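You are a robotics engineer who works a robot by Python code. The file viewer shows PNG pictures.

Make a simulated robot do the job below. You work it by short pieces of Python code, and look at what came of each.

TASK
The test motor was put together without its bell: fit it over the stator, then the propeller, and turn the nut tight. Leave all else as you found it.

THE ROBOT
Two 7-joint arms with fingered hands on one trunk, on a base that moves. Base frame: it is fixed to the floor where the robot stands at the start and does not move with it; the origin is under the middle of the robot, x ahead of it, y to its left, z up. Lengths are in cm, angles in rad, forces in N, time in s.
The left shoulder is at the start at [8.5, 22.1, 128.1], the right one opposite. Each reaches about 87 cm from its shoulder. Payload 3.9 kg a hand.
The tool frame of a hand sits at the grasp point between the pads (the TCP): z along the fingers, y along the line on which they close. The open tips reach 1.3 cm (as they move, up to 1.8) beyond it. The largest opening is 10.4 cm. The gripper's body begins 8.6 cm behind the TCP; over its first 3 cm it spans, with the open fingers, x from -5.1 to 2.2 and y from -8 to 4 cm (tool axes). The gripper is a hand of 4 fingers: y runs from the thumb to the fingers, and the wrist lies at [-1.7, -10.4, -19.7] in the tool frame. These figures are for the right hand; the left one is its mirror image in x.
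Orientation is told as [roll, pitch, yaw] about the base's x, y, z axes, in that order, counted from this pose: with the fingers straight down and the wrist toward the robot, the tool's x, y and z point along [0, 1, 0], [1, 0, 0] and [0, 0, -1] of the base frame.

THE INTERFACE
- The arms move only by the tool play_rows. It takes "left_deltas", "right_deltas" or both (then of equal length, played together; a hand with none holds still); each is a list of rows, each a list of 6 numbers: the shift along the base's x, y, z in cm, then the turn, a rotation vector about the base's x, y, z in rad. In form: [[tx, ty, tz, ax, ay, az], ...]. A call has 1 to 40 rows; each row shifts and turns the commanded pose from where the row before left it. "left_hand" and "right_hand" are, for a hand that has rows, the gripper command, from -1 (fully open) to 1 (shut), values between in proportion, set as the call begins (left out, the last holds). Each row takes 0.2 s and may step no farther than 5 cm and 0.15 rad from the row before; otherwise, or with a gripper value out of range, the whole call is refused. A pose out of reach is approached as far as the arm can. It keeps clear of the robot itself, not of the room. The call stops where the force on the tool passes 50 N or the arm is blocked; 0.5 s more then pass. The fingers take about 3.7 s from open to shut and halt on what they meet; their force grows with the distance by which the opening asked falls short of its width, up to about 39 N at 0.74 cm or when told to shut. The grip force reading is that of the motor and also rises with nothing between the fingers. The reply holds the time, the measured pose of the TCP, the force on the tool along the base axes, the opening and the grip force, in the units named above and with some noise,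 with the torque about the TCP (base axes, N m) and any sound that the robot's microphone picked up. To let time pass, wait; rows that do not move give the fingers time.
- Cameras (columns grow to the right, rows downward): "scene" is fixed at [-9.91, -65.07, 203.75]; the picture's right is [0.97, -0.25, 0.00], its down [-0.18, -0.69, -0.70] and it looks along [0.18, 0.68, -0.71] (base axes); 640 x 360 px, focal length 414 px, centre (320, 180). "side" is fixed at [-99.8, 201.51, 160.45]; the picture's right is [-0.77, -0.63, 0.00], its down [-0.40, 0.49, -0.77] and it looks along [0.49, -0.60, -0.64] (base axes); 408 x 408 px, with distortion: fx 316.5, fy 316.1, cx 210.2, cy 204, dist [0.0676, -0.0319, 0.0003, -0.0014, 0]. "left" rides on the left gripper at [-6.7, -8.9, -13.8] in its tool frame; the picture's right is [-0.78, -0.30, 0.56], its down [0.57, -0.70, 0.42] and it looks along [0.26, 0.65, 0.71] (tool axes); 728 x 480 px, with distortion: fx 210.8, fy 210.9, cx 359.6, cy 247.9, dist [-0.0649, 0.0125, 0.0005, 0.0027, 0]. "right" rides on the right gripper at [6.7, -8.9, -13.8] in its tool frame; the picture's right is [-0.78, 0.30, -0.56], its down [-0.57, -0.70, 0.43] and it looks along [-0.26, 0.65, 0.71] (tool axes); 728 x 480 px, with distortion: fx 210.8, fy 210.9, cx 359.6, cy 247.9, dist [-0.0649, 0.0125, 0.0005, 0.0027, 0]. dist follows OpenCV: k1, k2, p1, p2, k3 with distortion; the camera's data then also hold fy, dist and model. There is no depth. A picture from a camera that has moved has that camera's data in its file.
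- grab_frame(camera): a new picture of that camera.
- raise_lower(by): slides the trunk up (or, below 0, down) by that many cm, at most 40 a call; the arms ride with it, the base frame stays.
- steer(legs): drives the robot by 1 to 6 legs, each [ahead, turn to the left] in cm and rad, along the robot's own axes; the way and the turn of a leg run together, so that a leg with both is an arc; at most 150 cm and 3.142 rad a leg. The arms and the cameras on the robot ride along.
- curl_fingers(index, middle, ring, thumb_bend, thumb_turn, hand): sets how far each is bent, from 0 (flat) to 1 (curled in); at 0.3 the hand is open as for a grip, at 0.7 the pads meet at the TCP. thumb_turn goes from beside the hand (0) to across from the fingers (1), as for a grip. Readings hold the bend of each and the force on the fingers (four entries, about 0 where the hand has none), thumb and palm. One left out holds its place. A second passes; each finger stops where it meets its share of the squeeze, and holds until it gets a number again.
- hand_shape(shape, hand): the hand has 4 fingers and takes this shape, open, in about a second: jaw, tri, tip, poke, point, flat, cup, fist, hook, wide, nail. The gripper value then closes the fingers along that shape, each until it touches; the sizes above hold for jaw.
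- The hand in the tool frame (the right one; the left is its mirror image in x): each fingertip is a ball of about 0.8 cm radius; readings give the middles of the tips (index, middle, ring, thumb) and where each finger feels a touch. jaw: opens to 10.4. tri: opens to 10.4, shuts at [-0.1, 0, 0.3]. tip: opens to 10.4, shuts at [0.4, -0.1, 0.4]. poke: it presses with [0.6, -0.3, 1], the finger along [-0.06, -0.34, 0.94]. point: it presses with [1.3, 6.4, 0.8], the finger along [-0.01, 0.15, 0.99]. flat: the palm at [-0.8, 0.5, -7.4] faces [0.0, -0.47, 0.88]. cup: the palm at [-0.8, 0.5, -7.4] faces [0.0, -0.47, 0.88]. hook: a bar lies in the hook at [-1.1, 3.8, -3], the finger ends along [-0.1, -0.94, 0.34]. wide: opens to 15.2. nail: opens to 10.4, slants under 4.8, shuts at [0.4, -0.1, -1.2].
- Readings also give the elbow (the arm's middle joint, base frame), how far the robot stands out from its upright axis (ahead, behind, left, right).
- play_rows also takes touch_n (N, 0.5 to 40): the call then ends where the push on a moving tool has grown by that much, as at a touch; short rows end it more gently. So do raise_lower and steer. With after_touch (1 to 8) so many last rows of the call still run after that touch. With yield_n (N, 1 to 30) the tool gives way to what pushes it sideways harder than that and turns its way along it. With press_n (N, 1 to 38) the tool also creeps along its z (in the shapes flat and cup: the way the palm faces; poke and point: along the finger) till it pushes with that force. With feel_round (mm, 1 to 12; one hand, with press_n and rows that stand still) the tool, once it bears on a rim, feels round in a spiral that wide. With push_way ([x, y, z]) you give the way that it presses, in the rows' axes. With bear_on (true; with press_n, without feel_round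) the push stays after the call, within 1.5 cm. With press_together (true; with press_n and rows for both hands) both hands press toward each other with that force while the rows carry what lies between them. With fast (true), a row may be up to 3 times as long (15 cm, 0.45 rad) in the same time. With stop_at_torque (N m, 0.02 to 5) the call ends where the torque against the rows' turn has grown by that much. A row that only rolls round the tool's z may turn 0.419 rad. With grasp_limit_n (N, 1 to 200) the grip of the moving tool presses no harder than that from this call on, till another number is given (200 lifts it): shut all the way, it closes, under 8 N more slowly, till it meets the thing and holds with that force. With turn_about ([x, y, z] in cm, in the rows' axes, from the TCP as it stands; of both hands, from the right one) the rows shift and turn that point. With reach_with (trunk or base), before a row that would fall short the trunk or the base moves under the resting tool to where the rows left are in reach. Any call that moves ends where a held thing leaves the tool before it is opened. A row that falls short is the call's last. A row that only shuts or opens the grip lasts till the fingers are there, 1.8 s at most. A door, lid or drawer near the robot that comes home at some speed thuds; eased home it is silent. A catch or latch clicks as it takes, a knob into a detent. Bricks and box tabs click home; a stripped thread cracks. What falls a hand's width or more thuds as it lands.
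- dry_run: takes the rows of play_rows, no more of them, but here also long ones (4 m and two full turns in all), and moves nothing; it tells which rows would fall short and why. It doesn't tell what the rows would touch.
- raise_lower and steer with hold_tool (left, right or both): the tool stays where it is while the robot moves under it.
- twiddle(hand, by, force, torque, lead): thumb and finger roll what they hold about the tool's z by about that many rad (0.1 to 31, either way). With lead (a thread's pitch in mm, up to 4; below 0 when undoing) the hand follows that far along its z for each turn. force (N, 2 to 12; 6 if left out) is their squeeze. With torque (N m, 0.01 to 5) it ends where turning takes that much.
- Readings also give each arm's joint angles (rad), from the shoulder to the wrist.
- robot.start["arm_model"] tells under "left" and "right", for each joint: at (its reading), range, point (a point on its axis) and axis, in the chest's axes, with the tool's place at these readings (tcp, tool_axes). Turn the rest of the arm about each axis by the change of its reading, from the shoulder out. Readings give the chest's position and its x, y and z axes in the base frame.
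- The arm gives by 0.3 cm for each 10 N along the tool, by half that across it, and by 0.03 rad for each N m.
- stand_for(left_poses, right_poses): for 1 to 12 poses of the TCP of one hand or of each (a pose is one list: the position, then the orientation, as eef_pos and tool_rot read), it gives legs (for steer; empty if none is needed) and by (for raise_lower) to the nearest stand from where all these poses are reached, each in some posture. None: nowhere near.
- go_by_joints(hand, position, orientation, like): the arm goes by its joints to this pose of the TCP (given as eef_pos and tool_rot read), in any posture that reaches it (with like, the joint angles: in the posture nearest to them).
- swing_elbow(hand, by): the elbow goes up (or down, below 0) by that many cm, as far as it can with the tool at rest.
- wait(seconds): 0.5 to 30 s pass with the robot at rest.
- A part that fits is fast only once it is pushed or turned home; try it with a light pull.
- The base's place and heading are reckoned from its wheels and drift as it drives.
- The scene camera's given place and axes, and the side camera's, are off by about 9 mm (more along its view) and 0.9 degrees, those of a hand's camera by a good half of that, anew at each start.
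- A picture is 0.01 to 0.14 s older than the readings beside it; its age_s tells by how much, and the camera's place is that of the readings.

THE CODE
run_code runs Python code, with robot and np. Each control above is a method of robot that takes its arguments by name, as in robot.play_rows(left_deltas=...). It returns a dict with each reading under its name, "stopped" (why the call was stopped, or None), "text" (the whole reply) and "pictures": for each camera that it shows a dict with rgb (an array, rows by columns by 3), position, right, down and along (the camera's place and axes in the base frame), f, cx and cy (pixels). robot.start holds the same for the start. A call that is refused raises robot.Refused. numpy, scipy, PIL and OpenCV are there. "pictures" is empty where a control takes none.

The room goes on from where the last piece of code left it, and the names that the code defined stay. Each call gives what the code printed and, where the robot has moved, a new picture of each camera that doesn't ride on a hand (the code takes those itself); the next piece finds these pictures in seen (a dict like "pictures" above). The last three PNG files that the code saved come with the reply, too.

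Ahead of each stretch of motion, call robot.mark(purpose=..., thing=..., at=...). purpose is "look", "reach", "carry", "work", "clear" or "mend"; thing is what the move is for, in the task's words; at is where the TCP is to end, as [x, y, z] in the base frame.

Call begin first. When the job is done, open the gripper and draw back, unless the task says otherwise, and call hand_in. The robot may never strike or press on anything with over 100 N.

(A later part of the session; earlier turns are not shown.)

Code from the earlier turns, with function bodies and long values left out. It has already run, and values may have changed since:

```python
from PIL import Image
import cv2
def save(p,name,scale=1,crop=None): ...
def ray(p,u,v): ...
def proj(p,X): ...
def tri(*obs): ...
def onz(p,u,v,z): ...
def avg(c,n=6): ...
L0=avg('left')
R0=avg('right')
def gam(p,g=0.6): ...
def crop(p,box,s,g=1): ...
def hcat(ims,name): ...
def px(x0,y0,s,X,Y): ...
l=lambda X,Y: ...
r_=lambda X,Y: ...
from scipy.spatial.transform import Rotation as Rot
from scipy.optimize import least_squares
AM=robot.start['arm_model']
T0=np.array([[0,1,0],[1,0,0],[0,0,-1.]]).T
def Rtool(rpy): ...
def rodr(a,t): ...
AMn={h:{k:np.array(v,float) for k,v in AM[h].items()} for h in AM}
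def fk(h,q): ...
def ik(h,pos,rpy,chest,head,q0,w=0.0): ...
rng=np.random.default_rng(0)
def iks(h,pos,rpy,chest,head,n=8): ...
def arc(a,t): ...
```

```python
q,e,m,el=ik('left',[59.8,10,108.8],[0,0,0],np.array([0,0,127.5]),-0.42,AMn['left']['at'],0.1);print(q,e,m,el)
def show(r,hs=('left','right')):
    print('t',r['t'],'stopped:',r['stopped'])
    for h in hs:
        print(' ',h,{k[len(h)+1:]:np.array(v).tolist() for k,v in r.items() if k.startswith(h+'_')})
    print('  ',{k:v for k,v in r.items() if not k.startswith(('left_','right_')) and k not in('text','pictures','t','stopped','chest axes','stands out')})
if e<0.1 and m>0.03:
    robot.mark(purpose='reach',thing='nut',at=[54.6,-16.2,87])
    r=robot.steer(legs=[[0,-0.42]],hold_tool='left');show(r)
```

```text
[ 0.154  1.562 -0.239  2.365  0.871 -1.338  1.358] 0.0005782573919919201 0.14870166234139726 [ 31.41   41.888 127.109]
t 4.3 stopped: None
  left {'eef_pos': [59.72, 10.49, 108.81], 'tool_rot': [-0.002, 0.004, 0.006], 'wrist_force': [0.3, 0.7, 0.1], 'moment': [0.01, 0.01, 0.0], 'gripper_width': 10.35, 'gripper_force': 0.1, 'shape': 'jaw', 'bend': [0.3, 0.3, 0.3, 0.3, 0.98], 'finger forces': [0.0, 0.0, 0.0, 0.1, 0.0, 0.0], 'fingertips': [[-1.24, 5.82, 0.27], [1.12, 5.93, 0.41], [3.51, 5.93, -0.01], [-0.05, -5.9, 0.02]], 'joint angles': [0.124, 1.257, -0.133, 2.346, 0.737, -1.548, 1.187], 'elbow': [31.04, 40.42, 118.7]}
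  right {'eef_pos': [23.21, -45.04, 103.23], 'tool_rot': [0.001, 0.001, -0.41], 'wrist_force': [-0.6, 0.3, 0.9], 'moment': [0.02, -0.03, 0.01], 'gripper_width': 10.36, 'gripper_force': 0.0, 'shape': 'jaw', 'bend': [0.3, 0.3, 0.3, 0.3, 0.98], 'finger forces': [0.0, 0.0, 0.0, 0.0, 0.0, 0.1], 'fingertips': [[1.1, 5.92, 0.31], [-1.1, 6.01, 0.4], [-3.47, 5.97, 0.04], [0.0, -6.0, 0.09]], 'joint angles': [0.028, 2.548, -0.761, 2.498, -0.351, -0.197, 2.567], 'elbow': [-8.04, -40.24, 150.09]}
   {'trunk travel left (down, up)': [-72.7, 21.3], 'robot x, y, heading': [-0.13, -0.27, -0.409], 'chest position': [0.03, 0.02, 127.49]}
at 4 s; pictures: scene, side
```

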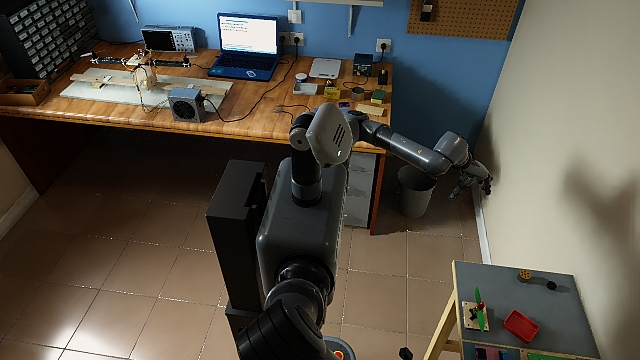

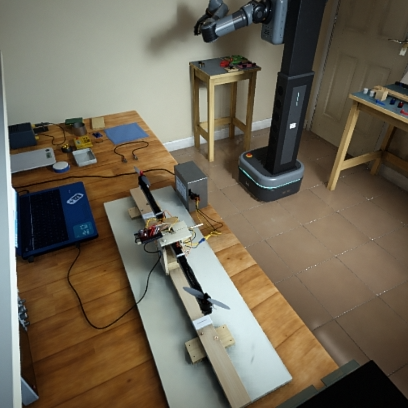

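```python
last=r
L1=avg('left');R1=avg('right');S1=avg('scene')
save(L1,'l.png',2);save(R1,'r.png',2);hcat([crop(S1,(445,255,575,360),9,.8)],'s.png')
ch=np.array([0,0,127.5]);hd=-0.409
q0=np.array(r['right_joint angles'])
q1,e,m,el=ik('right',[53.5,-18.5,113],[0,0,0.2],ch,hd,np.array([1.27,0.7,-1.2,1.9,1.0,-1.1,0.8]),0.1);print(q1,e,m,el)
Rc=rodr(np.array([0,0,1.]),hd)
for s in np.linspace(0,1,9):
    p,Rm,pts=fk('right',q0+(q1-q0)*s);print((Rc@p+ch).round(1),(Rc@pts[3]+ch).round(1),(Rc@Rm)[:,2])
```

```text
[ 1.435  0.874 -1.258  1.986  1.115 -1.106  0.918] 0.00023388343160585882 0.5275256809002611 [ 17.833 -46.171 130.679]
[ 23.2 -44.9 103.3] [ -8.  -40.3 150.4] [-0.001  0.001 -1.   ]
[ 29.6 -48.1 107.2] [-11.2 -43.7 146.2] [ 0.219 -0.023 -0.975]
[ 34.7 -50.3 110.1] [-12.1 -47.  141.3] [ 0.36  -0.033 -0.932]
[ 39.4 -50.8 111.7] [-10.6 -49.8 136.5] [ 0.427 -0.016 -0.904]
[ 44.2 -48.8 112.2] [ -6.9 -51.8 132.3] [ 0.43   0.03  -0.902]
[ 48.8 -44.  112.2] [ -1.5 -52.7 129.5] [ 0.377  0.088 -0.922]
[ 52.4 -36.7 112.4] [  5.  -52.2 128.3] [ 0.273  0.128 -0.954]
[ 54.2 -27.8 112.7] [ 11.7 -50.  128.7] [ 0.136  0.108 -0.985]
[ 53.5 -18.5 113. ] [ 17.8 -46.2 130.7] [-0.  0. -1.]
at 4 s; pictures: l.png, r.png, s.png
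```

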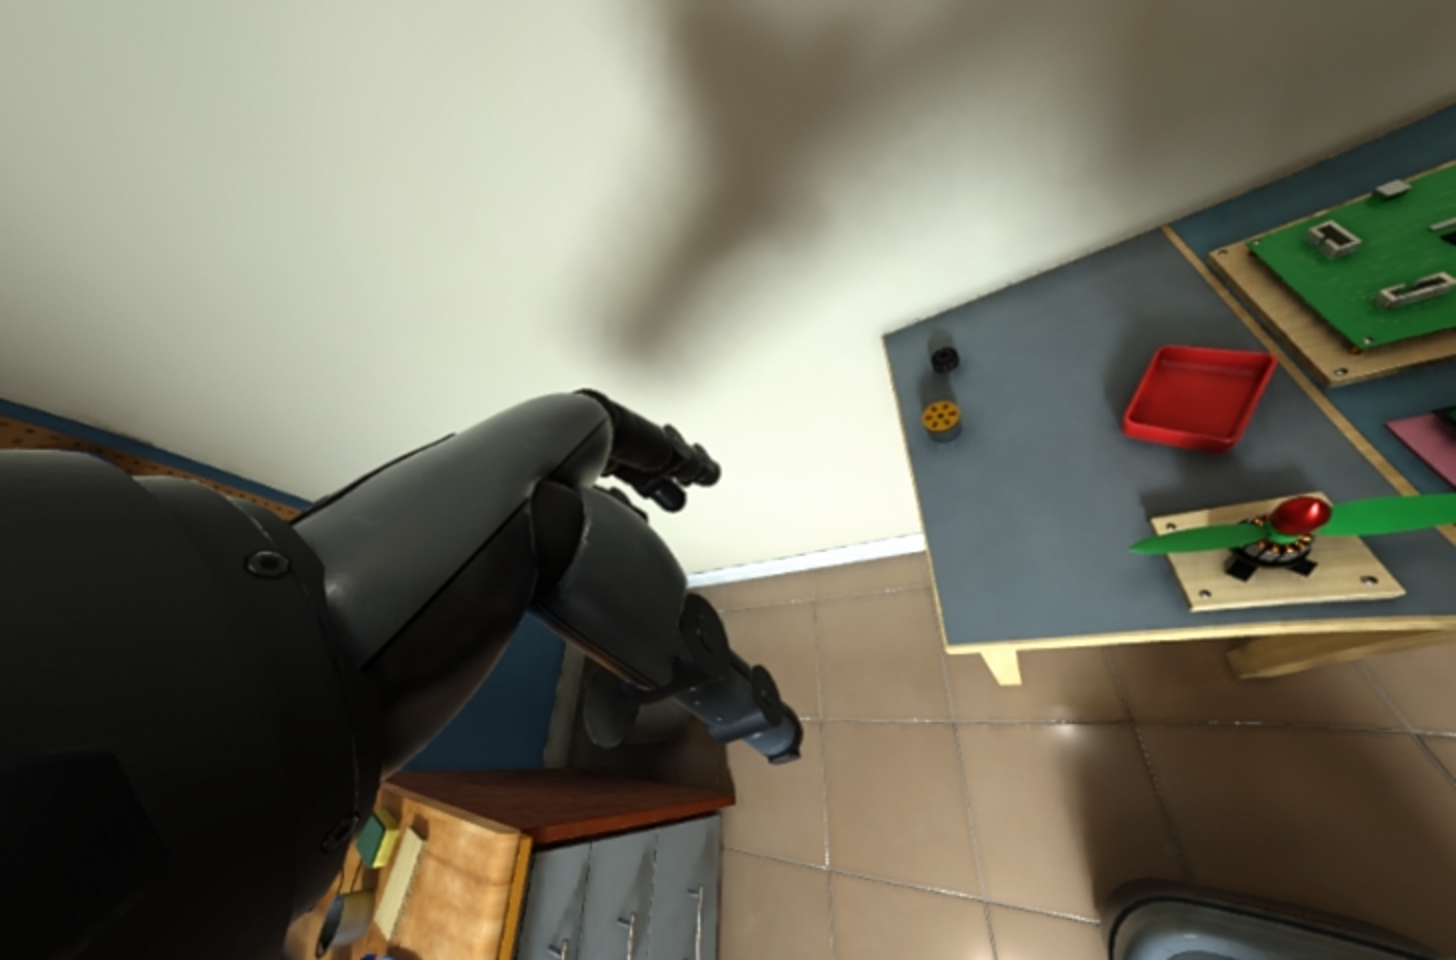

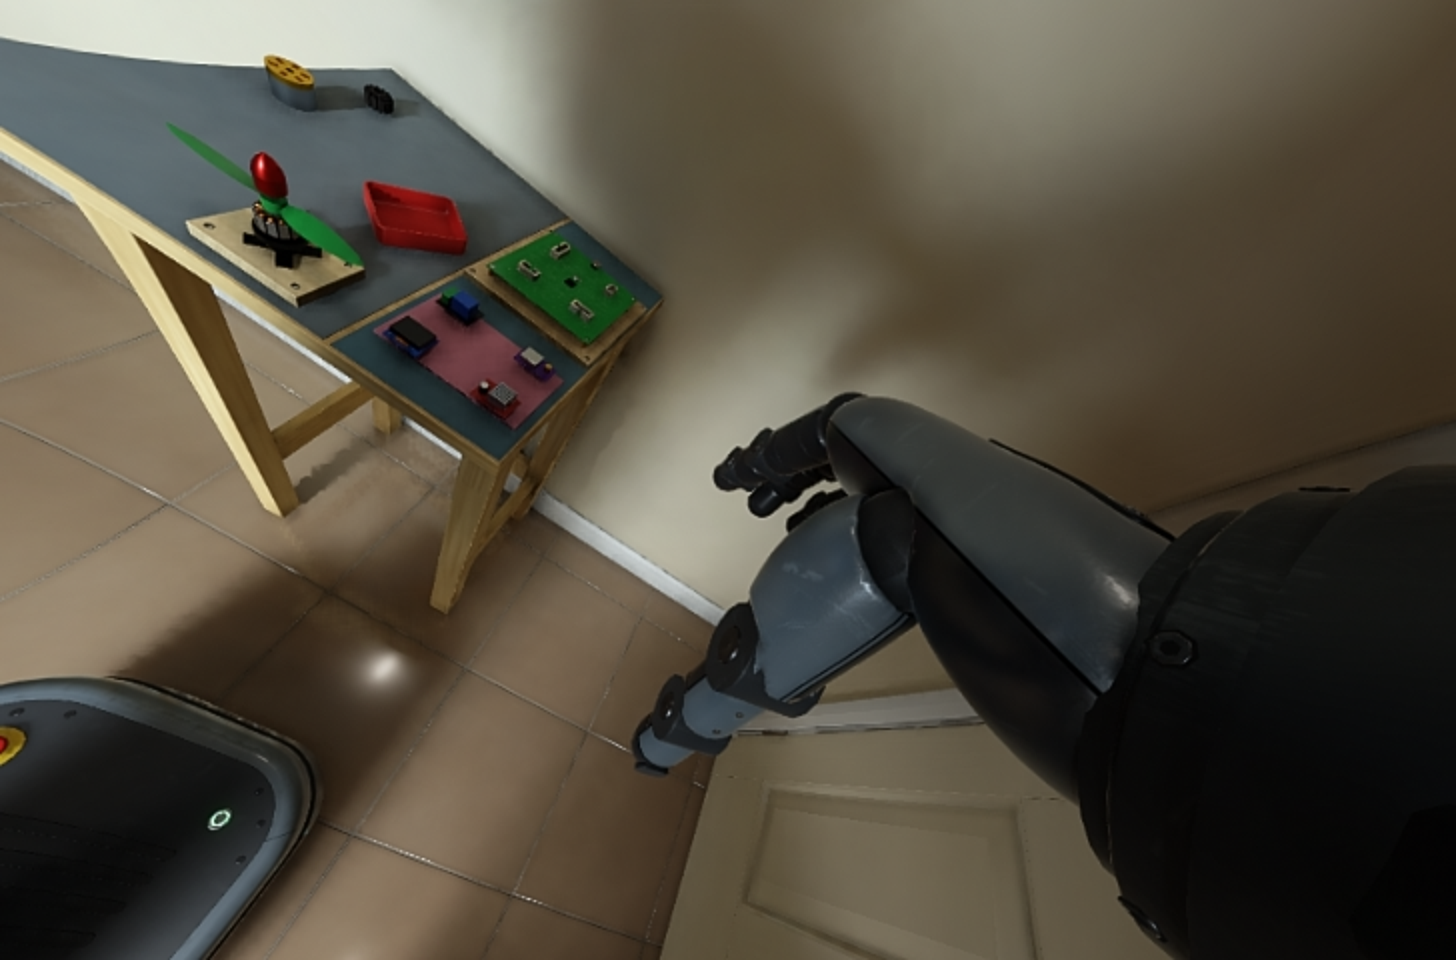

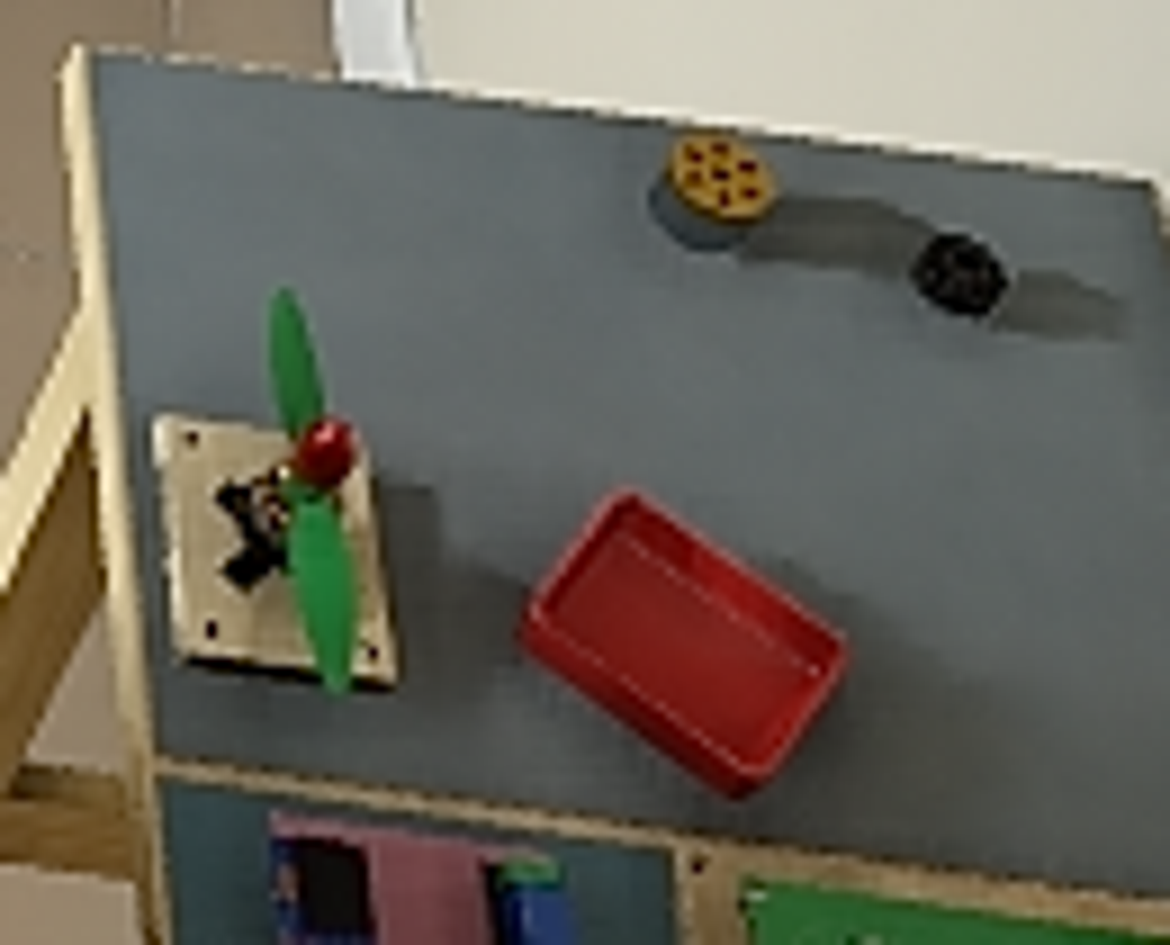

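```python
robot.mark(purpose='reach',thing='nut',at=[54.6,-16.2,87])
r=robot.go_by_joints(hand='right',position=[53.0,-19.0,114],orientation=[0,0,0.0],like=q1.tolist());show(r,['right'])
if not r['stopped']:
    r=robot.hand_shape(shape='tip',hand='right');show(r,['right'])
    R2=avg('right');R2['st']=r
    r=robot.raise_lower(by=-19);show(r)
    R3=avg('right');L3=avg('left');R3['st']=r;L3['st']=r
    save(R2,'a.png',2);save(R3,'r.png',2);save(L3,'l.png',2)
last=r
```

```text
t 7.9 stopped: None
  right {'eef_pos': [52.92, -19.08, 113.85], 'tool_rot': [-0.001, 0.001, 0.001], 'wrist_force': [0.9, 0.7, -0.4], 'moment': [0.03, -0.03, 0.01], 'gripper_width': 10.36, 'gripper_force': 0.0, 'shape': 'jaw', 'bend': [0.3, 0.3, 0.3, 0.3, 0.98], 'finger forces': [0.0, 0.0, 0.0, 0.0, 0.1, 0.0], 'fingertips': [[1.1, 5.92, 0.31], [-1.1, 6.01, 0.4], [-3.47, 5.97, 0.04], [0.0, -6.0, 0.09]], 'joint angles': [1.429, 0.852, -1.225, 2.014, 1.04, -1.257, 1.127], 'elbow': [18.27, -45.91, 130.08]}
   {'trunk travel left (down, up)': [-72.7, 21.3], 'robot x, y, heading': [-0.13, -0.27, -0.407], 'chest position': [0.04, 0.08, 127.42]}
t 8.8 stopped: None
  right {'eef_pos': [52.93, -19.06, 113.86], 'tool_rot': [-0.001, 0.0, 0.001], 'wrist_force': [-0.1, -0.1, 0.6], 'moment': [-0.02, 0.01, 0.01], 'gripper_width': 9.81, 'gripper_force': 0.1, 'shape': 'tip', 'bend': [0.32, 0.92, 0.91, 0.3, 0.98], 'finger forces': [0.0, 0.0, 0.0, 0.0, 0.0, 0.0], 'fingertips': [[1.22, 5.76, 0.3], [-1.15, -0.31, -4.45], [-2.99, -0.59, -4.82], [0.0, -6.0, 0.09]], 'joint angles': [1.428, 0.853, -1.225, 2.014, 1.04, -1.255, 1.127], 'elbow': [18.27, -45.91, 130.08]}
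   {'trunk travel left (down, up)': [-72.7, 21.3], 'robot x, y, heading': [-0.13, -0.27, -0.407], 'chest position': [0.06, 0.11, 127.42]}
t 11.6 stopped: None
  left {'eef_pos': [59.57, 10.57, 89.84], 'tool_rot': [-0.001, 0.002, 0.008], 'wrist_force': [0.3, -0.9, -0.1], 'moment': [0.01, -0.03, 0.03], 'gripper_width': 10.35, 'gripper_force': 0.0, 'shape': 'jaw', 'bend': [0.3, 0.3, 0.3, 0.3, 0.98], 'finger forces': [0.0, 0.0, 0.0, 0.0, 0.1, 0.0], 'fingertips': [[-1.24, 5.82, 0.27], [1.12, 5.93, 0.41], [3.51, 5.93, -0.01], [-0.05, -5.9, 0.02]], 'joint angles': [0.124, 1.255, -0.134, 2.347, 0.735, -1.548, 1.189], 'elbow': [31.04, 40.44, 99.69]}
  right {'eef_pos': [52.99, -19.05, 95.08], 'tool_rot': [-0.001, 0.0, 0.003], 'wrist_force': [0.5, -0.6, 0.3], 'moment': [-0.02, -0.02, 0.0], 'gripper_width': 9.82, 'gripper_force': 0.0, 'shape': 'tip', 'bend': [0.32, 0.93, 0.95, 0.3, 0.98], 'finger forces': [0.0, 0.1, 0.0, 0.0, 0.0, 0.0], 'fingertips': [[1.22, 5.76, 0.3], [-1.13, -0.46, -4.54], [-3.04, -0.74, -5.34], [0.0, -6.0, 0.09]], 'joint angles': [1.428, 0.852, -1.227, 2.012, 1.037, -1.253, 1.129], 'elbow': [18.39, -45.92, 111.57]}
   {'trunk travel left (down, up)': [-53.7, 40.3], 'robot x, y, heading': [-0.13, -0.27, -0.407], 'chest position': [-0.02, 0.04, 108.47]}
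at 12 s; pictures: scene, side, a.png, r.png, l.png
```

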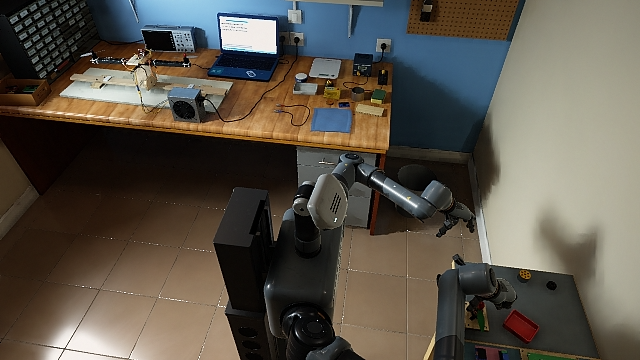

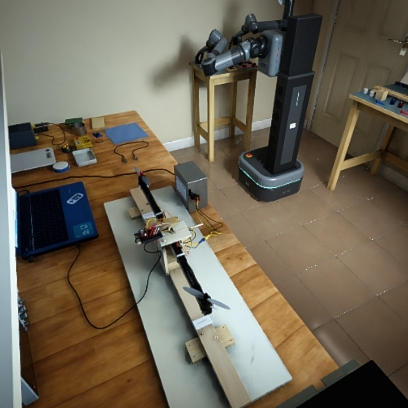

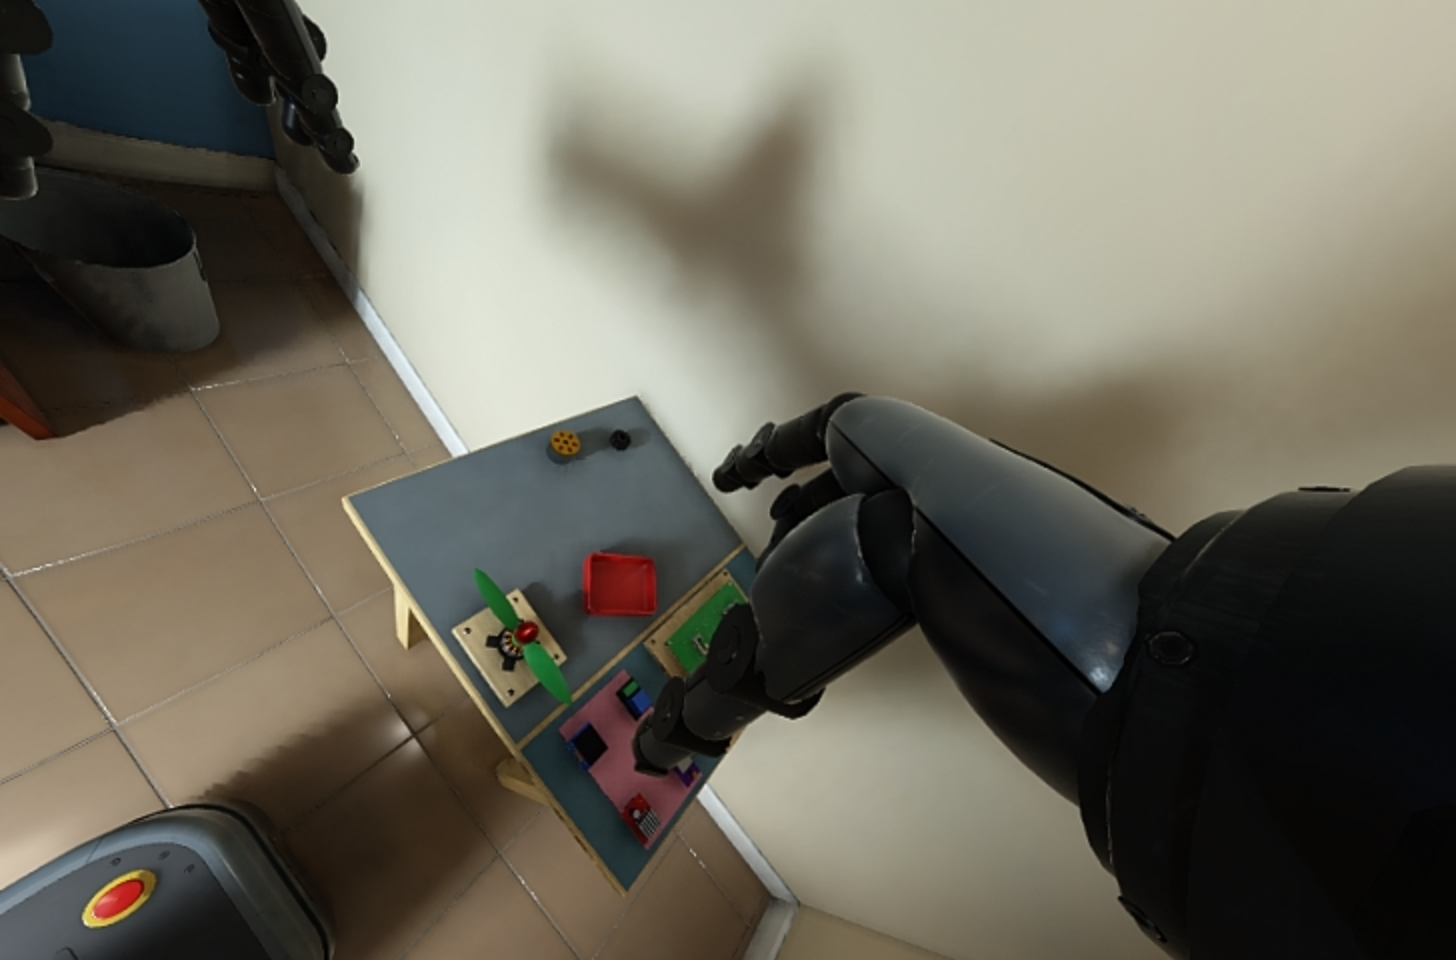

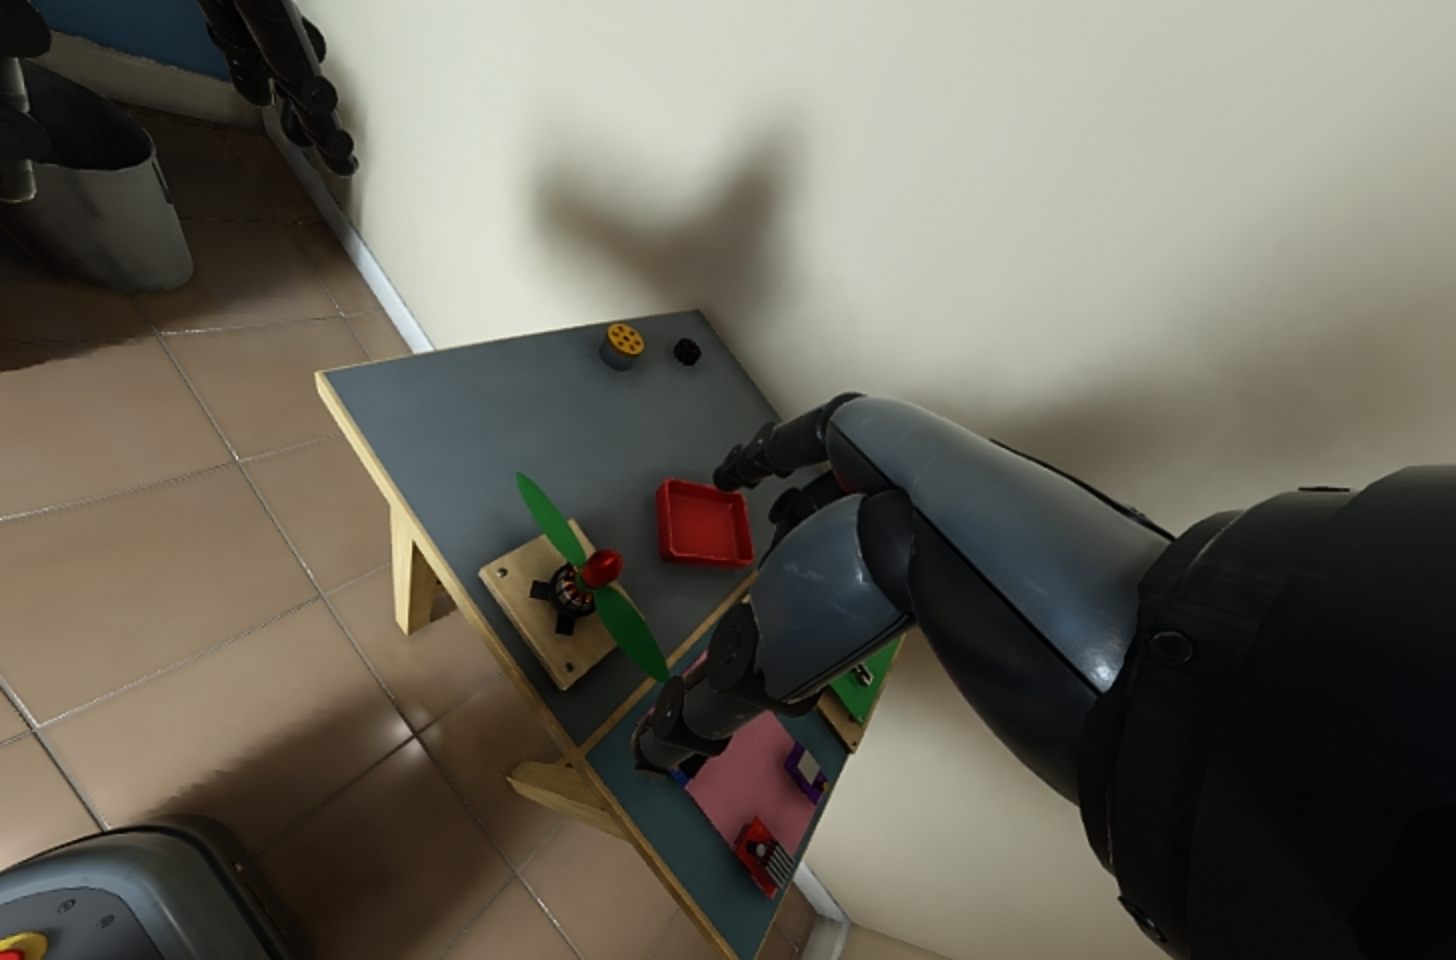

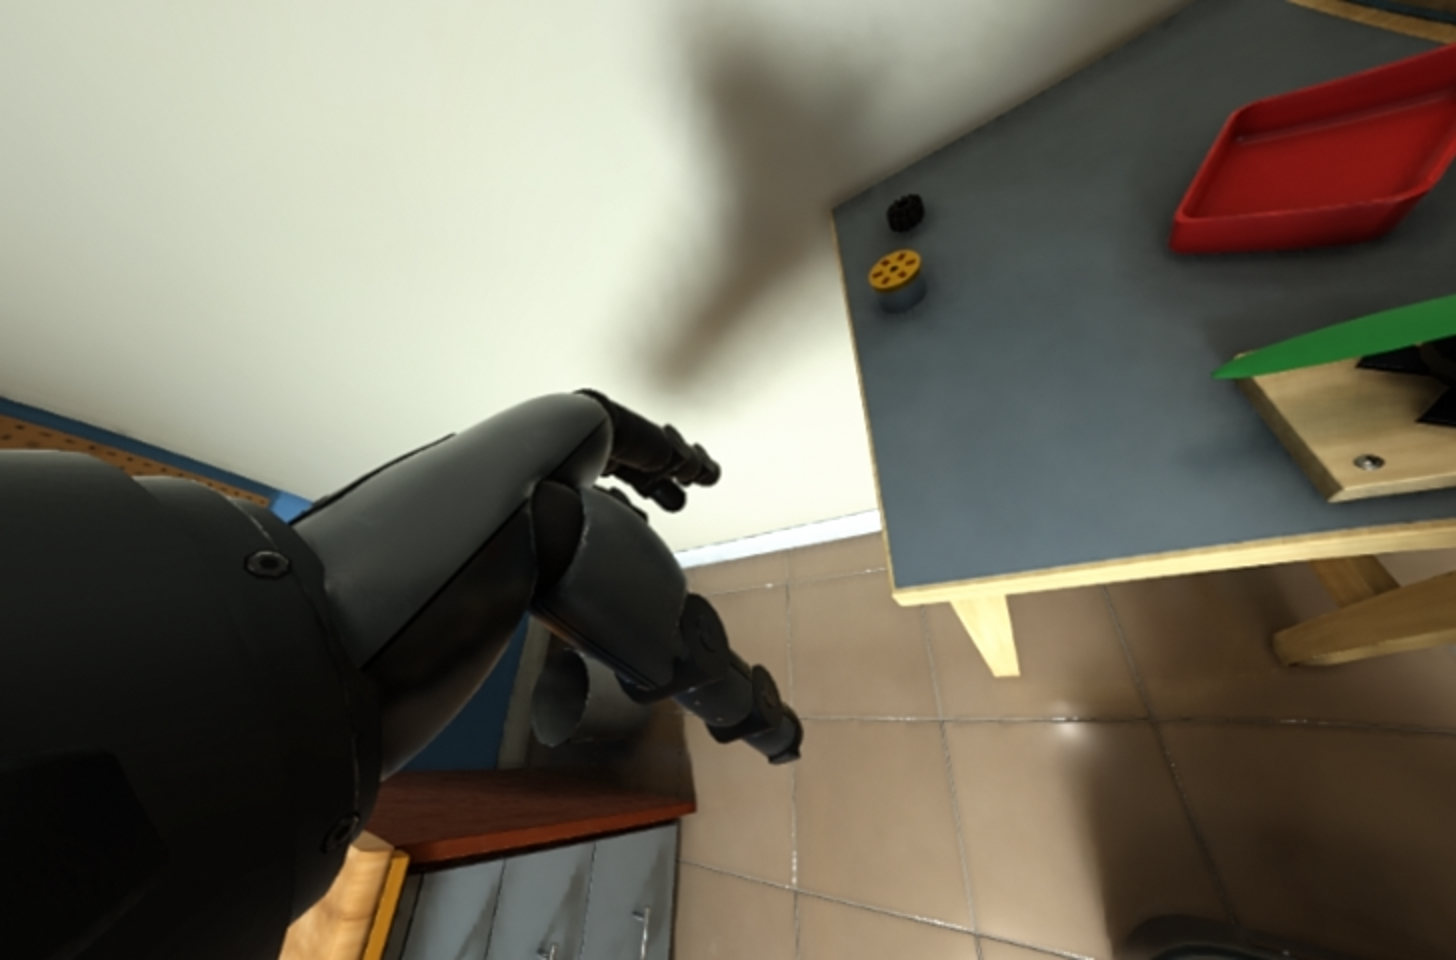

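```python
def pose(h,r=None):
    r=r or last
    return np.array(r[h+'_eef_pos'],float),np.array(r[h+'_tool_rot'],float)
def rows_to(h,wps,step=2.5,rstep=0.11,nmin=2,ease=True,start=None):
    # wps: list of (pos,rpy); one flowing path
    p0,r0=start if start is not None else pose(h)
    Ps=[p0]+[np.array(w[0],float) for w in wps];Rs=[Rot.from_euler('xyz',r0)]+[Rot.from_euler('xyz',w[1]) for w in wps]
    seg=[max(np.linalg.norm(Ps[i+1]-Ps[i])/step,(Rs[i+1]*Rs[i].inv()).magnitude()/rstep,1e-6) for i in range(len(wps))]
    cs=np.r_[0,np.cumsum(seg)];n=max(nmin,int(np.ceil(cs[-1]*(1.3 if ease else 1))))
    s=np.linspace(0,1,n+1)
    if ease: s=0.5*s+0.5*(0.5-0.5*np.cos(np.pi*s))
    out=[];pp,rp=Ps[0],Rs[0]
    for x in s[1:]*cs[-1]:
        i=min(np.searchsorted(cs,x,side='right')-1,len(seg)-1);f=(x-cs[i])/seg[i]
        p=Ps[i]+(Ps[i+1]-Ps[i])*f;rr=Rot.from_rotvec((Rs[i+1]*Rs[i].inv()).as_rotvec()*f)*Rs[i]
        out.append(np.r_[p-pp,(rr*rp.inv()).as_rotvec()].tolist());pp,rp=p,rr
    return out
def play(left=None,right=None,quiet=False,**kw):
    global last
    if left is not None and right is not None:
        n=max(len(left),len(right));left=left+[[0]*6]*(n-len(left));right=right+[[0]*6]*(n-len(right))
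    if left is not None: kw['left_deltas']=left
    if right is not None: kw['right_deltas']=right
    last=robot.play_rows(**kw)
    if not quiet: show(last,[h for h,x in(('left',left),('right',right)) if x is not None])
    return last
def gv(w): return 1-2*w/10.4
def snap(c,n=6):
    p=avg(c,n);p['st']={k:v for k,v in last.items() if k!='pictures'};return p
rr=rows_to('right',[([54.8,-16.5,91.3],[0,0,0.65])],nmin=10);rl=rows_to('left',[([58.5,5,92],[0,0,-0.7])],nmin=10)
print(robot.dry_run(left_deltas=rl,right_deltas=rr)['text'])
play(rl,rr,right_hand=gv(4.0))
R4=snap('right');L4=snap('left')
save(R4,'r.png',2);save(L4,'l.png',2)
print(R4['r']['taken'])
```

```text
every row is in reach
left fingertips at the last pose, as now bent (base frame): [[62.4, 0.2, 91.7], [63.9, 1.8, 91.6], [65.5, 3.7, 92.0], [54.0, 8.8, 91.9]]
right fingertips at the last pose, as now bent (base frame): [[58.7, -12.0, 90.9], [55.1, -17.6, 95.8], [56.1, -19.3, 96.6], [50.0, -20.1, 91.1]]
t 14.2 stopped: None
  left {'eef_pos': [58.69, 4.96, 92.02], 'tool_rot': [0.0, -0.001, -0.698], 'wrist_force': [-1.1, -0.4, -0.3], 'moment': [0.02, 0.03, 0.0], 'gripper_width': 10.35, 'gripper_force': 0.2, 'shape': 'jaw', 'bend': [0.3, 0.3, 0.3, 0.3, 0.98], 'finger forces': [0.1, 0.0, 0.0, 0.1, 0.0, 0.0], 'fingertips': [[-1.24, 5.82, 0.27], [1.12, 5.93, 0.41], [3.51, 5.93, -0.01], [-0.05, -5.9, 0.02]], 'joint angles': [0.195, 1.251, -0.063, 2.297, 1.11, -1.302, 0.508], 'elbow': [32.33, 40.25, 100.09]}
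  right {'eef_pos': [54.8, -16.3, 91.26], 'tool_rot': [0.003, -0.002, 0.644], 'wrist_force': [0.4, 0.4, -0.3], 'moment': [0.04, 0.02, 0.0], 'gripper_width': 3.72, 'gripper_force': 0.0, 'shape': 'tip', 'bend': [0.55, 0.93, 0.95, 0.56, 1.0], 'finger forces': [0.0, 0.0, 0.1, 0.0, 0.0, 0.0], 'fingertips': [[0.84, 2.67, 0.42], [-1.13, -0.46, -4.54], [-3.04, -0.74, -5.34], [-0.08, -2.93, 0.28]], 'joint angles': [1.361, 0.782, -1.194, 1.829, 1.358, -0.969, 0.305], 'elbow': [19.04, -45.13, 109.07]}
   {"left joints allow a turn about the tool's z of": [3.491, -2.269], "right joints allow a turn about the tool's z of": [2.967, -1.745], 'trunk travel left (down, up)': [-53.7, 40.3], 'robot x, y, heading': [-0.13, -0.27, -0.407], 'chest position': [0.01, 0.05, 108.46]}
at 14 s; pictures: scene, side, r.png, l.png
```

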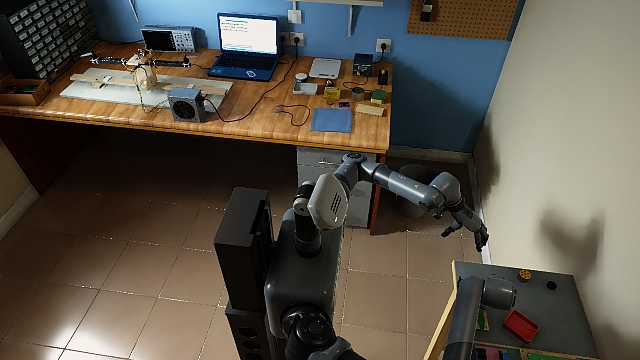

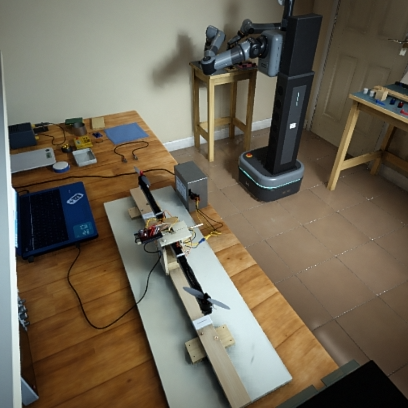

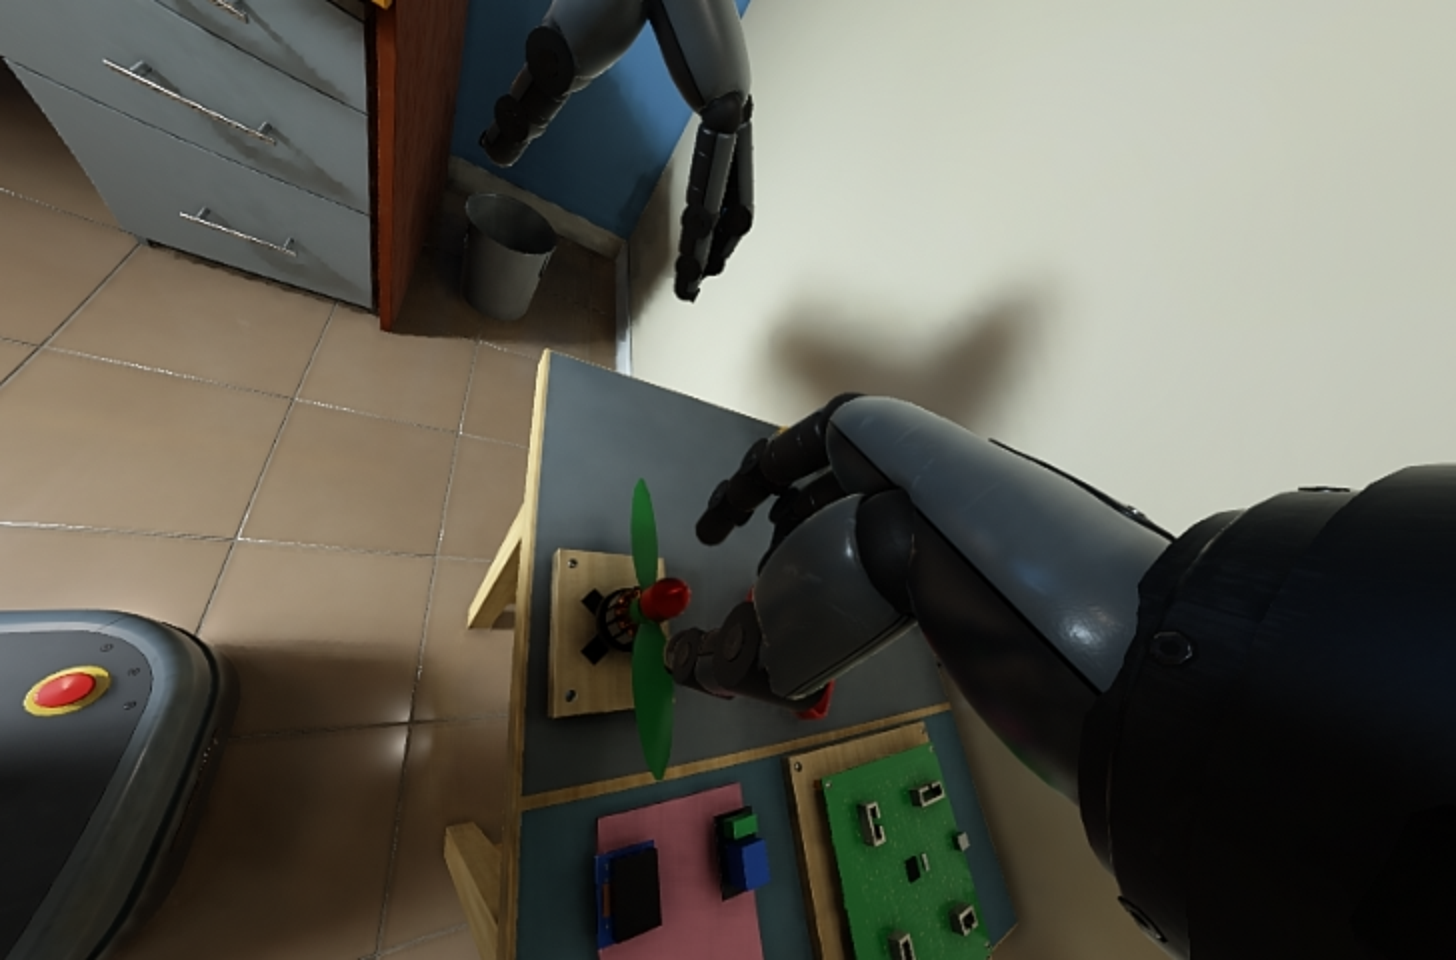

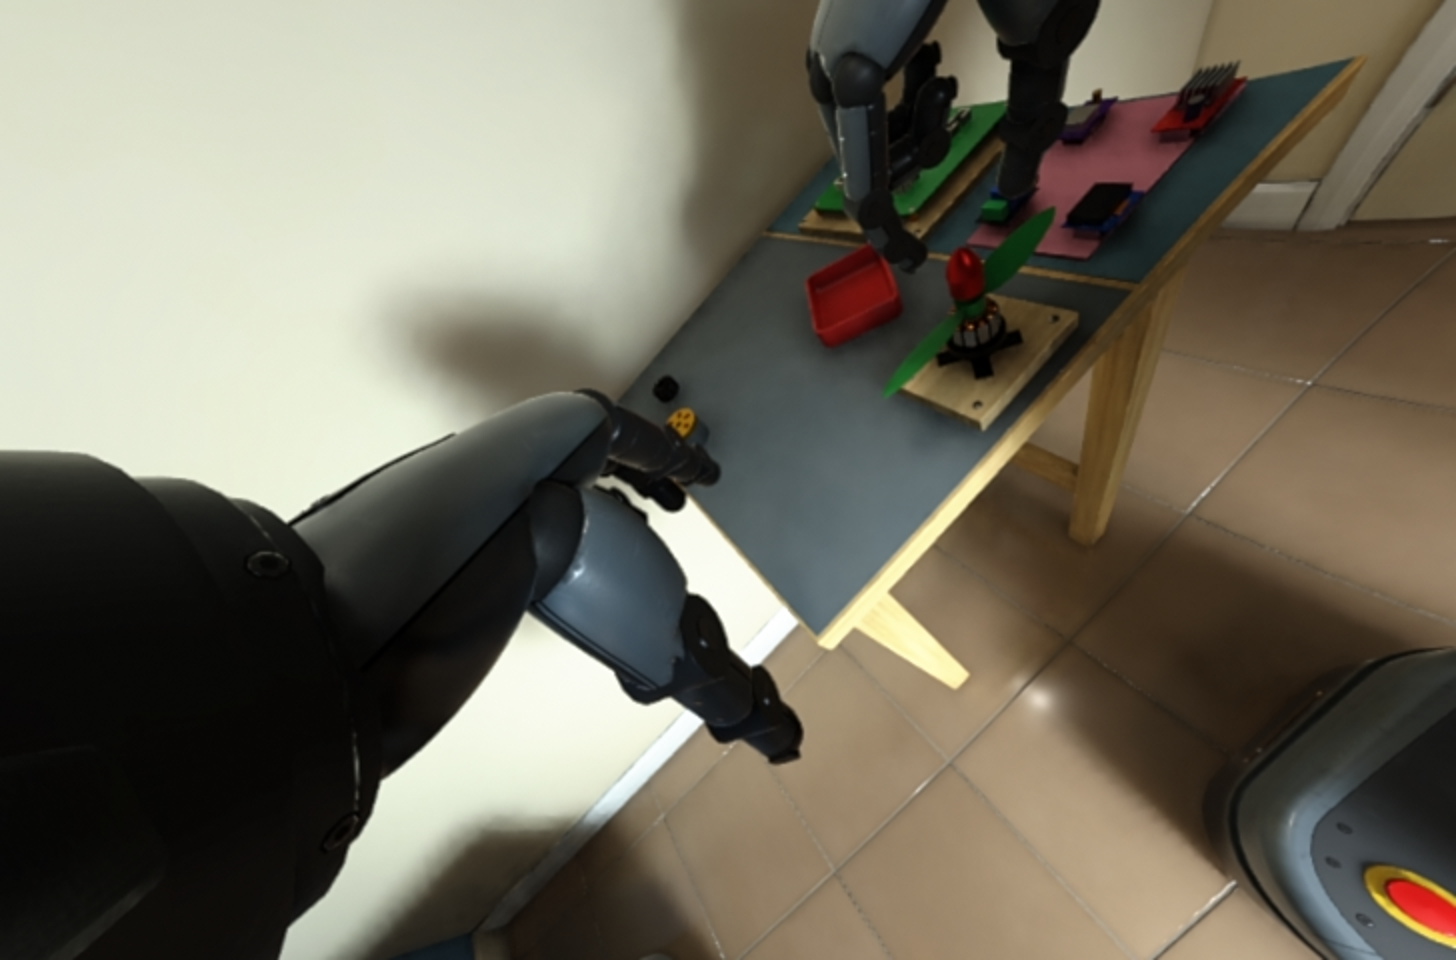

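```python
V=dict(L0=L0,R0=R0,L1=L1,R1=R1,R2=R2,R3=R3,L3=L3,R4=R4,L4=L4)
raw={
'L0':dict(A=(1170,529),B=(1203.7,597),C=(1368,583),E=(1339,374),bell=(939.5,417.7),TNL=(948,646),TFL=(885,338),P1=(1127.5,551)),
'R0':dict(B=(456.3,399.8),C=(499,463.8),E=(651,458),bell=(565.5,267.8),TNL=(340,268),TFL=(637,259),P1=(467,328),P2=(562.5,466)),
'L1':dict(A=(1171,527),B=(1205,594),C=(1369,580),E=(1341,372),bell=(940.5,415.5),TNL=(949,644),TFL=(886,336),P1=(1129,549)),
'R1':dict(B=(209,226),C=(296,286),E=(473,271),bell=(289,72),TFL=(391,69),P1=(166,124),P2=(362,266)),
'R2':dict(B=(467,631),C=(509,693),E=(654,642),bell=(566,443),TNL=(348,497),TFL=(636,397),P1=(476,569),P2=(571,703)),
'R3':dict(B=(502,573),C=(569,667),bell=(625,340),TNL=(324,373),TFL=(699,311),P1=(518,473)),
'L3':dict(B=(1369,462),bell=(895,269),TNL=(897,588),TFL=(834,209),P1=(1211,376)),
'R4':dict(B=(572,564),C=(570,695),E=(797,767),TNL=(550,351),P1=(641,479),P2=(660,779)),
'L4':dict(B=(977,405),C=(1055,318),TNL=(817,635),P1=(885,397),P2=(1054,207)),
}
OBS={v:{k:np.array(x)/2-.5 for k,x in d.items()} for v,d in raw.items()}
SIG={}
CAL={'left':np.zeros(6),'right':np.zeros(6)};DV={};DR=np.zeros(3)
def corr(p,cal=None,dv=None,dr=None):
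    c=CAL[p['cam']] if cal is None else cal
    M=np.stack([p['right'],p['down'],p['along']],1);U,_,Vt=np.linalg.svd(M);M=U@Vt
    o=p['position']+M@c[:3];M=M@Rot.from_rotvec(c[3:]).as_matrix()
    if dv is not None:o=o+dv[:3];M=Rot.from_rotvec(dv[3:]).as_matrix()@M
    if dr is not None:
        Z=rodr(np.array([0,0,1.]),dr[2]);o=Z@o+np.r_[dr[:2],0];M=Z@M
    q=dict(p);q.update(position=o,right=M[:,0],down=M[:,1],along=M[:,2]);return q
def cv_(v): return corr(V[v],None,DV.get(v),DR if v in('L0','R0') else None)
def proj(p,X):
    X=np.atleast_2d(np.array(X,float))-np.array(p['position'])
    z=X@p['along'];x=X@p['right']/z;y=X@p['down']/z
    k1,k2,p1,p2,k3=p.get('dist',np.zeros(5));r2=x*x+y*y;f=1+k1*r2+k2*r2*r2
    return np.stack([p['f']*(x*f+2*p1*x*y+p2*(r2+2*x*x))+p['cx'],p.get('fy',p['f'])*(y*f+p1*(r2+2*y*y)+2*p2*x*y)+p['cy']],1)
PT={}
def BA(verbose=True,sp=0.05,sr=0.0015):
    global DR
    vs=list(OBS);ks=sorted({k for d in OBS.values() for k in d if sum(k in e for e in OBS.values())>1})
    for k in ks:
        if k not in PT: PT[k]=tri(*[(cv_(v),*OBS[v][k]) for v in vs if k in OBS[v]])[0]
    x0=np.r_[CAL['left'],CAL['right'],DR,np.concatenate([DV.get(v,np.zeros(6)) for v in vs]),np.concatenate([PT[k] for k in ks])]
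    n=15+6*len(vs)
    def f(x,pr=False):
        cal={'left':x[:6],'right':x[6:12]};X=dict(zip(ks,x[n:].reshape(-1,3)))
        s=np.r_[[.4]*3,[.008]*3];res=[x[:6]/s,x[6:12]/s,x[12:15]/[.5,.5,.01]]
        for i,v in enumerate(vs):
            dv=x[15+6*i:21+6*i];res.append(dv/np.r_[[sp]*3,[sr]*3])
            p=corr(V[v],cal[V[v]['cam']],dv,x[12:15] if v in('L0','R0') else None)
            kk=[k for k in OBS[v] if k in X]
            if not kk: continue
            e=proj(p,[X[k] for k in kk])-np.array([OBS[v][k] for k in kk])
            if pr:print(v,dv.round(3),{k:tuple(a.round(1).tolist()) for k,a in zip(kk,e) if np.abs(a).max()>0.45},'rms',np.sqrt((e**2).mean()).round(2))
            res.append((e/np.array([SIG.get((v,k),SIG.get(k,0.4)) for k in kk])[:,None]).ravel())
        return np.concatenate(res)
    s=least_squares(f,x0,x_scale='jac',loss='soft_l1',f_scale=2);x=s.x
    sd=np.sqrt(np.diag(np.linalg.inv(s.jac.T@s.jac)))
    CAL['left']=x[:6];CAL['right']=x[6:12];DR=x[12:15]
    for i,v in enumerate(vs):DV[v]=x[15+6*i:21+6*i]
    for i,k in enumerate(ks):PT[k]=x[n+3*i:n+3*i+3]
    if verbose:
        f(x,True);print(CAL,DR);print('sd',sd[:15])
        for i,k in enumerate(ks):
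            if not k.startswith('_'):print(k,PT[k].round(2),sd[n+3*i:n+3*i+3].round(2))
BA()
```

```text
L0 [-0.011  0.017 -0.017  0.     0.001 -0.   ] {} rms 0.2
R0 [ 0.01  -0.017  0.031 -0.    -0.001 -0.   ] {'TNL': (-0.6, -0.1)} rms 0.23
L1 [ 0.034 -0.013  0.02  -0.001 -0.001  0.001] {} rms 0.14
R1 [-0.002  0.009  0.001  0.001  0.    -0.   ] {'C': (-0.8, 0.0), 'P1': (0.6, -0.1)} rms 0.32
R2 [ 0.003 -0.02  -0.011 -0.001  0.     0.   ] {'C': (0.8, -0.2), 'E': (-0.5, -0.1), 'P1': (-0.5, -0.1)} rms 0.32
R3 [-0.018  0.027  0.029  0.001 -0.     0.   ] {'bell': (0.5, -0.1)} rms 0.2
L3 [-0.038 -0.003 -0.01   0.     0.    -0.   ] {} rms 0.22
R4 [ 0.01   0.008 -0.055 -0.    -0.    -0.   ] {'E': (0.1, -0.5)} rms 0.28
L4 [ 0.012 -0.007  0.008 -0.    -0.    -0.   ] {'B': (0.6, -0.1), 'P1': (-0.7, -0.0)} rms 0.32
{'left': array([-0.192,  0.119, -0.095,  0.002,  0.003, -0.001]), 'right': array([0.138, 0.04 , 0.252, 0.007, 0.01 , 0.003])} [-0.102  0.029  0.005]
sd [0.198 0.164 0.234 0.003 0.004 0.003 0.193 0.17  0.228 0.003 0.003 0.002 0.079 0.12  0.002]
A [ 59.62 -15.69  75.71] [ 2.63  5.77 13.87]
B [ 53.87 -11.41  81.  ] [0.1  0.11 0.31]
C [ 50.94 -17.99  81.04] [0.11 0.11 0.31]
E [ 62.44 -29.36  80.74] [0.15 0.14 0.32]
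P1 [57.88 -8.79 85.29] [0.11 0.11 0.3 ]
P2 [ 51.78 -22.75  85.26] [0.13 0.11 0.31]
TFL [ 95.06 -10.77  79.96] [0.24 0.2  0.35]
TNL [59.12  5.26 79.84] [0.1  0.1  0.33]
bell [77.98 -7.41 82.33] [0.16 0.15 0.32]
at 14 s; pictures: none, as the robot has not moved
```

```python
from PIL import ImageDraw
def rect(p,c,half,res,e1=(0,-1,0),e2=(-1,0,0),g=0.7,halfv=None):
    n=int(2*half*res)+1;m=int(2*(halfv or half)*res)+1
    a,b=np.meshgrid((np.arange(n)-(n-1)/2)/res,(np.arange(m)-(m-1)/2)/res)
    X=np.array(c)+a[...,None]*np.array(e1)+b[...,None]*np.array(e2)
    uv=proj(p,X.reshape(-1,3)).reshape(m,n,2).astype(np.float32)
    return np.clip(cv2.remap(gam(p,g).astype(np.float32),uv[...,0],uv[...,1],cv2.INTER_CUBIC),0,255)
def cross(a,label='',tick=None):
    im=Image.fromarray(a.astype(np.uint8));d=ImageDraw.Draw(im);w,h=im.size;x=(w-1)//2;y=(h-1)//2
    d.line([x,0,x,y-6],fill=(0,255,255));d.line([x,y+6,x,h],fill=(0,255,255));d.line([0,y,x-6,y],fill=(0,255,255));d.line([x+6,y,w,y],fill=(0,255,255))
    if tick:
        for k in range(-40,41):
            d.line([x+k*tick,y-3,x+k*tick,y+3],fill=(255,255,0)) if k else 0;d.line([x-3,y+k*tick,x+3,y+k*tick],fill=(255,255,0)) if k else 0
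    d.text((2,2),label,fill=(255,255,0));return im
def grid(rows,name):
    w=max(i.width for r in rows for i in r);h=max(i.height for r in rows for i in r)
    o=Image.new('RGB',(w*max(map(len,rows)),h*len(rows)))
    for j,r in enumerate(rows):
        for i,im in enumerate(r):o.paste(im,(i*w,j*h))
    o.save(name)
grid([[cross(rect(cv_(v),PT[k],1.5,50),v+' '+k) for v in V] for k in ['B','C','E','bell','TNL','P1']],'a.png')
def side(v,c,half=3.5,res=50,halfv=5,g=0.55):
    p=cv_(v) if isinstance(v,str) else v;d=np.array(c)-p['position'];d[2]=0;d/=np.linalg.norm(d)
    return rect(p,c,half,res,(d[1],-d[0],0),(0,0,-1),g,halfv)
AX=np.array([54.83,-15.77])
grid([[cross(side(v,[*AX,85]),v,50) for v in vv] for vv in (['L1','R0','R1'],['R3','R4','L4'])],'b.png')
```

```text
at 14 s; pictures: a.png, b.png
```

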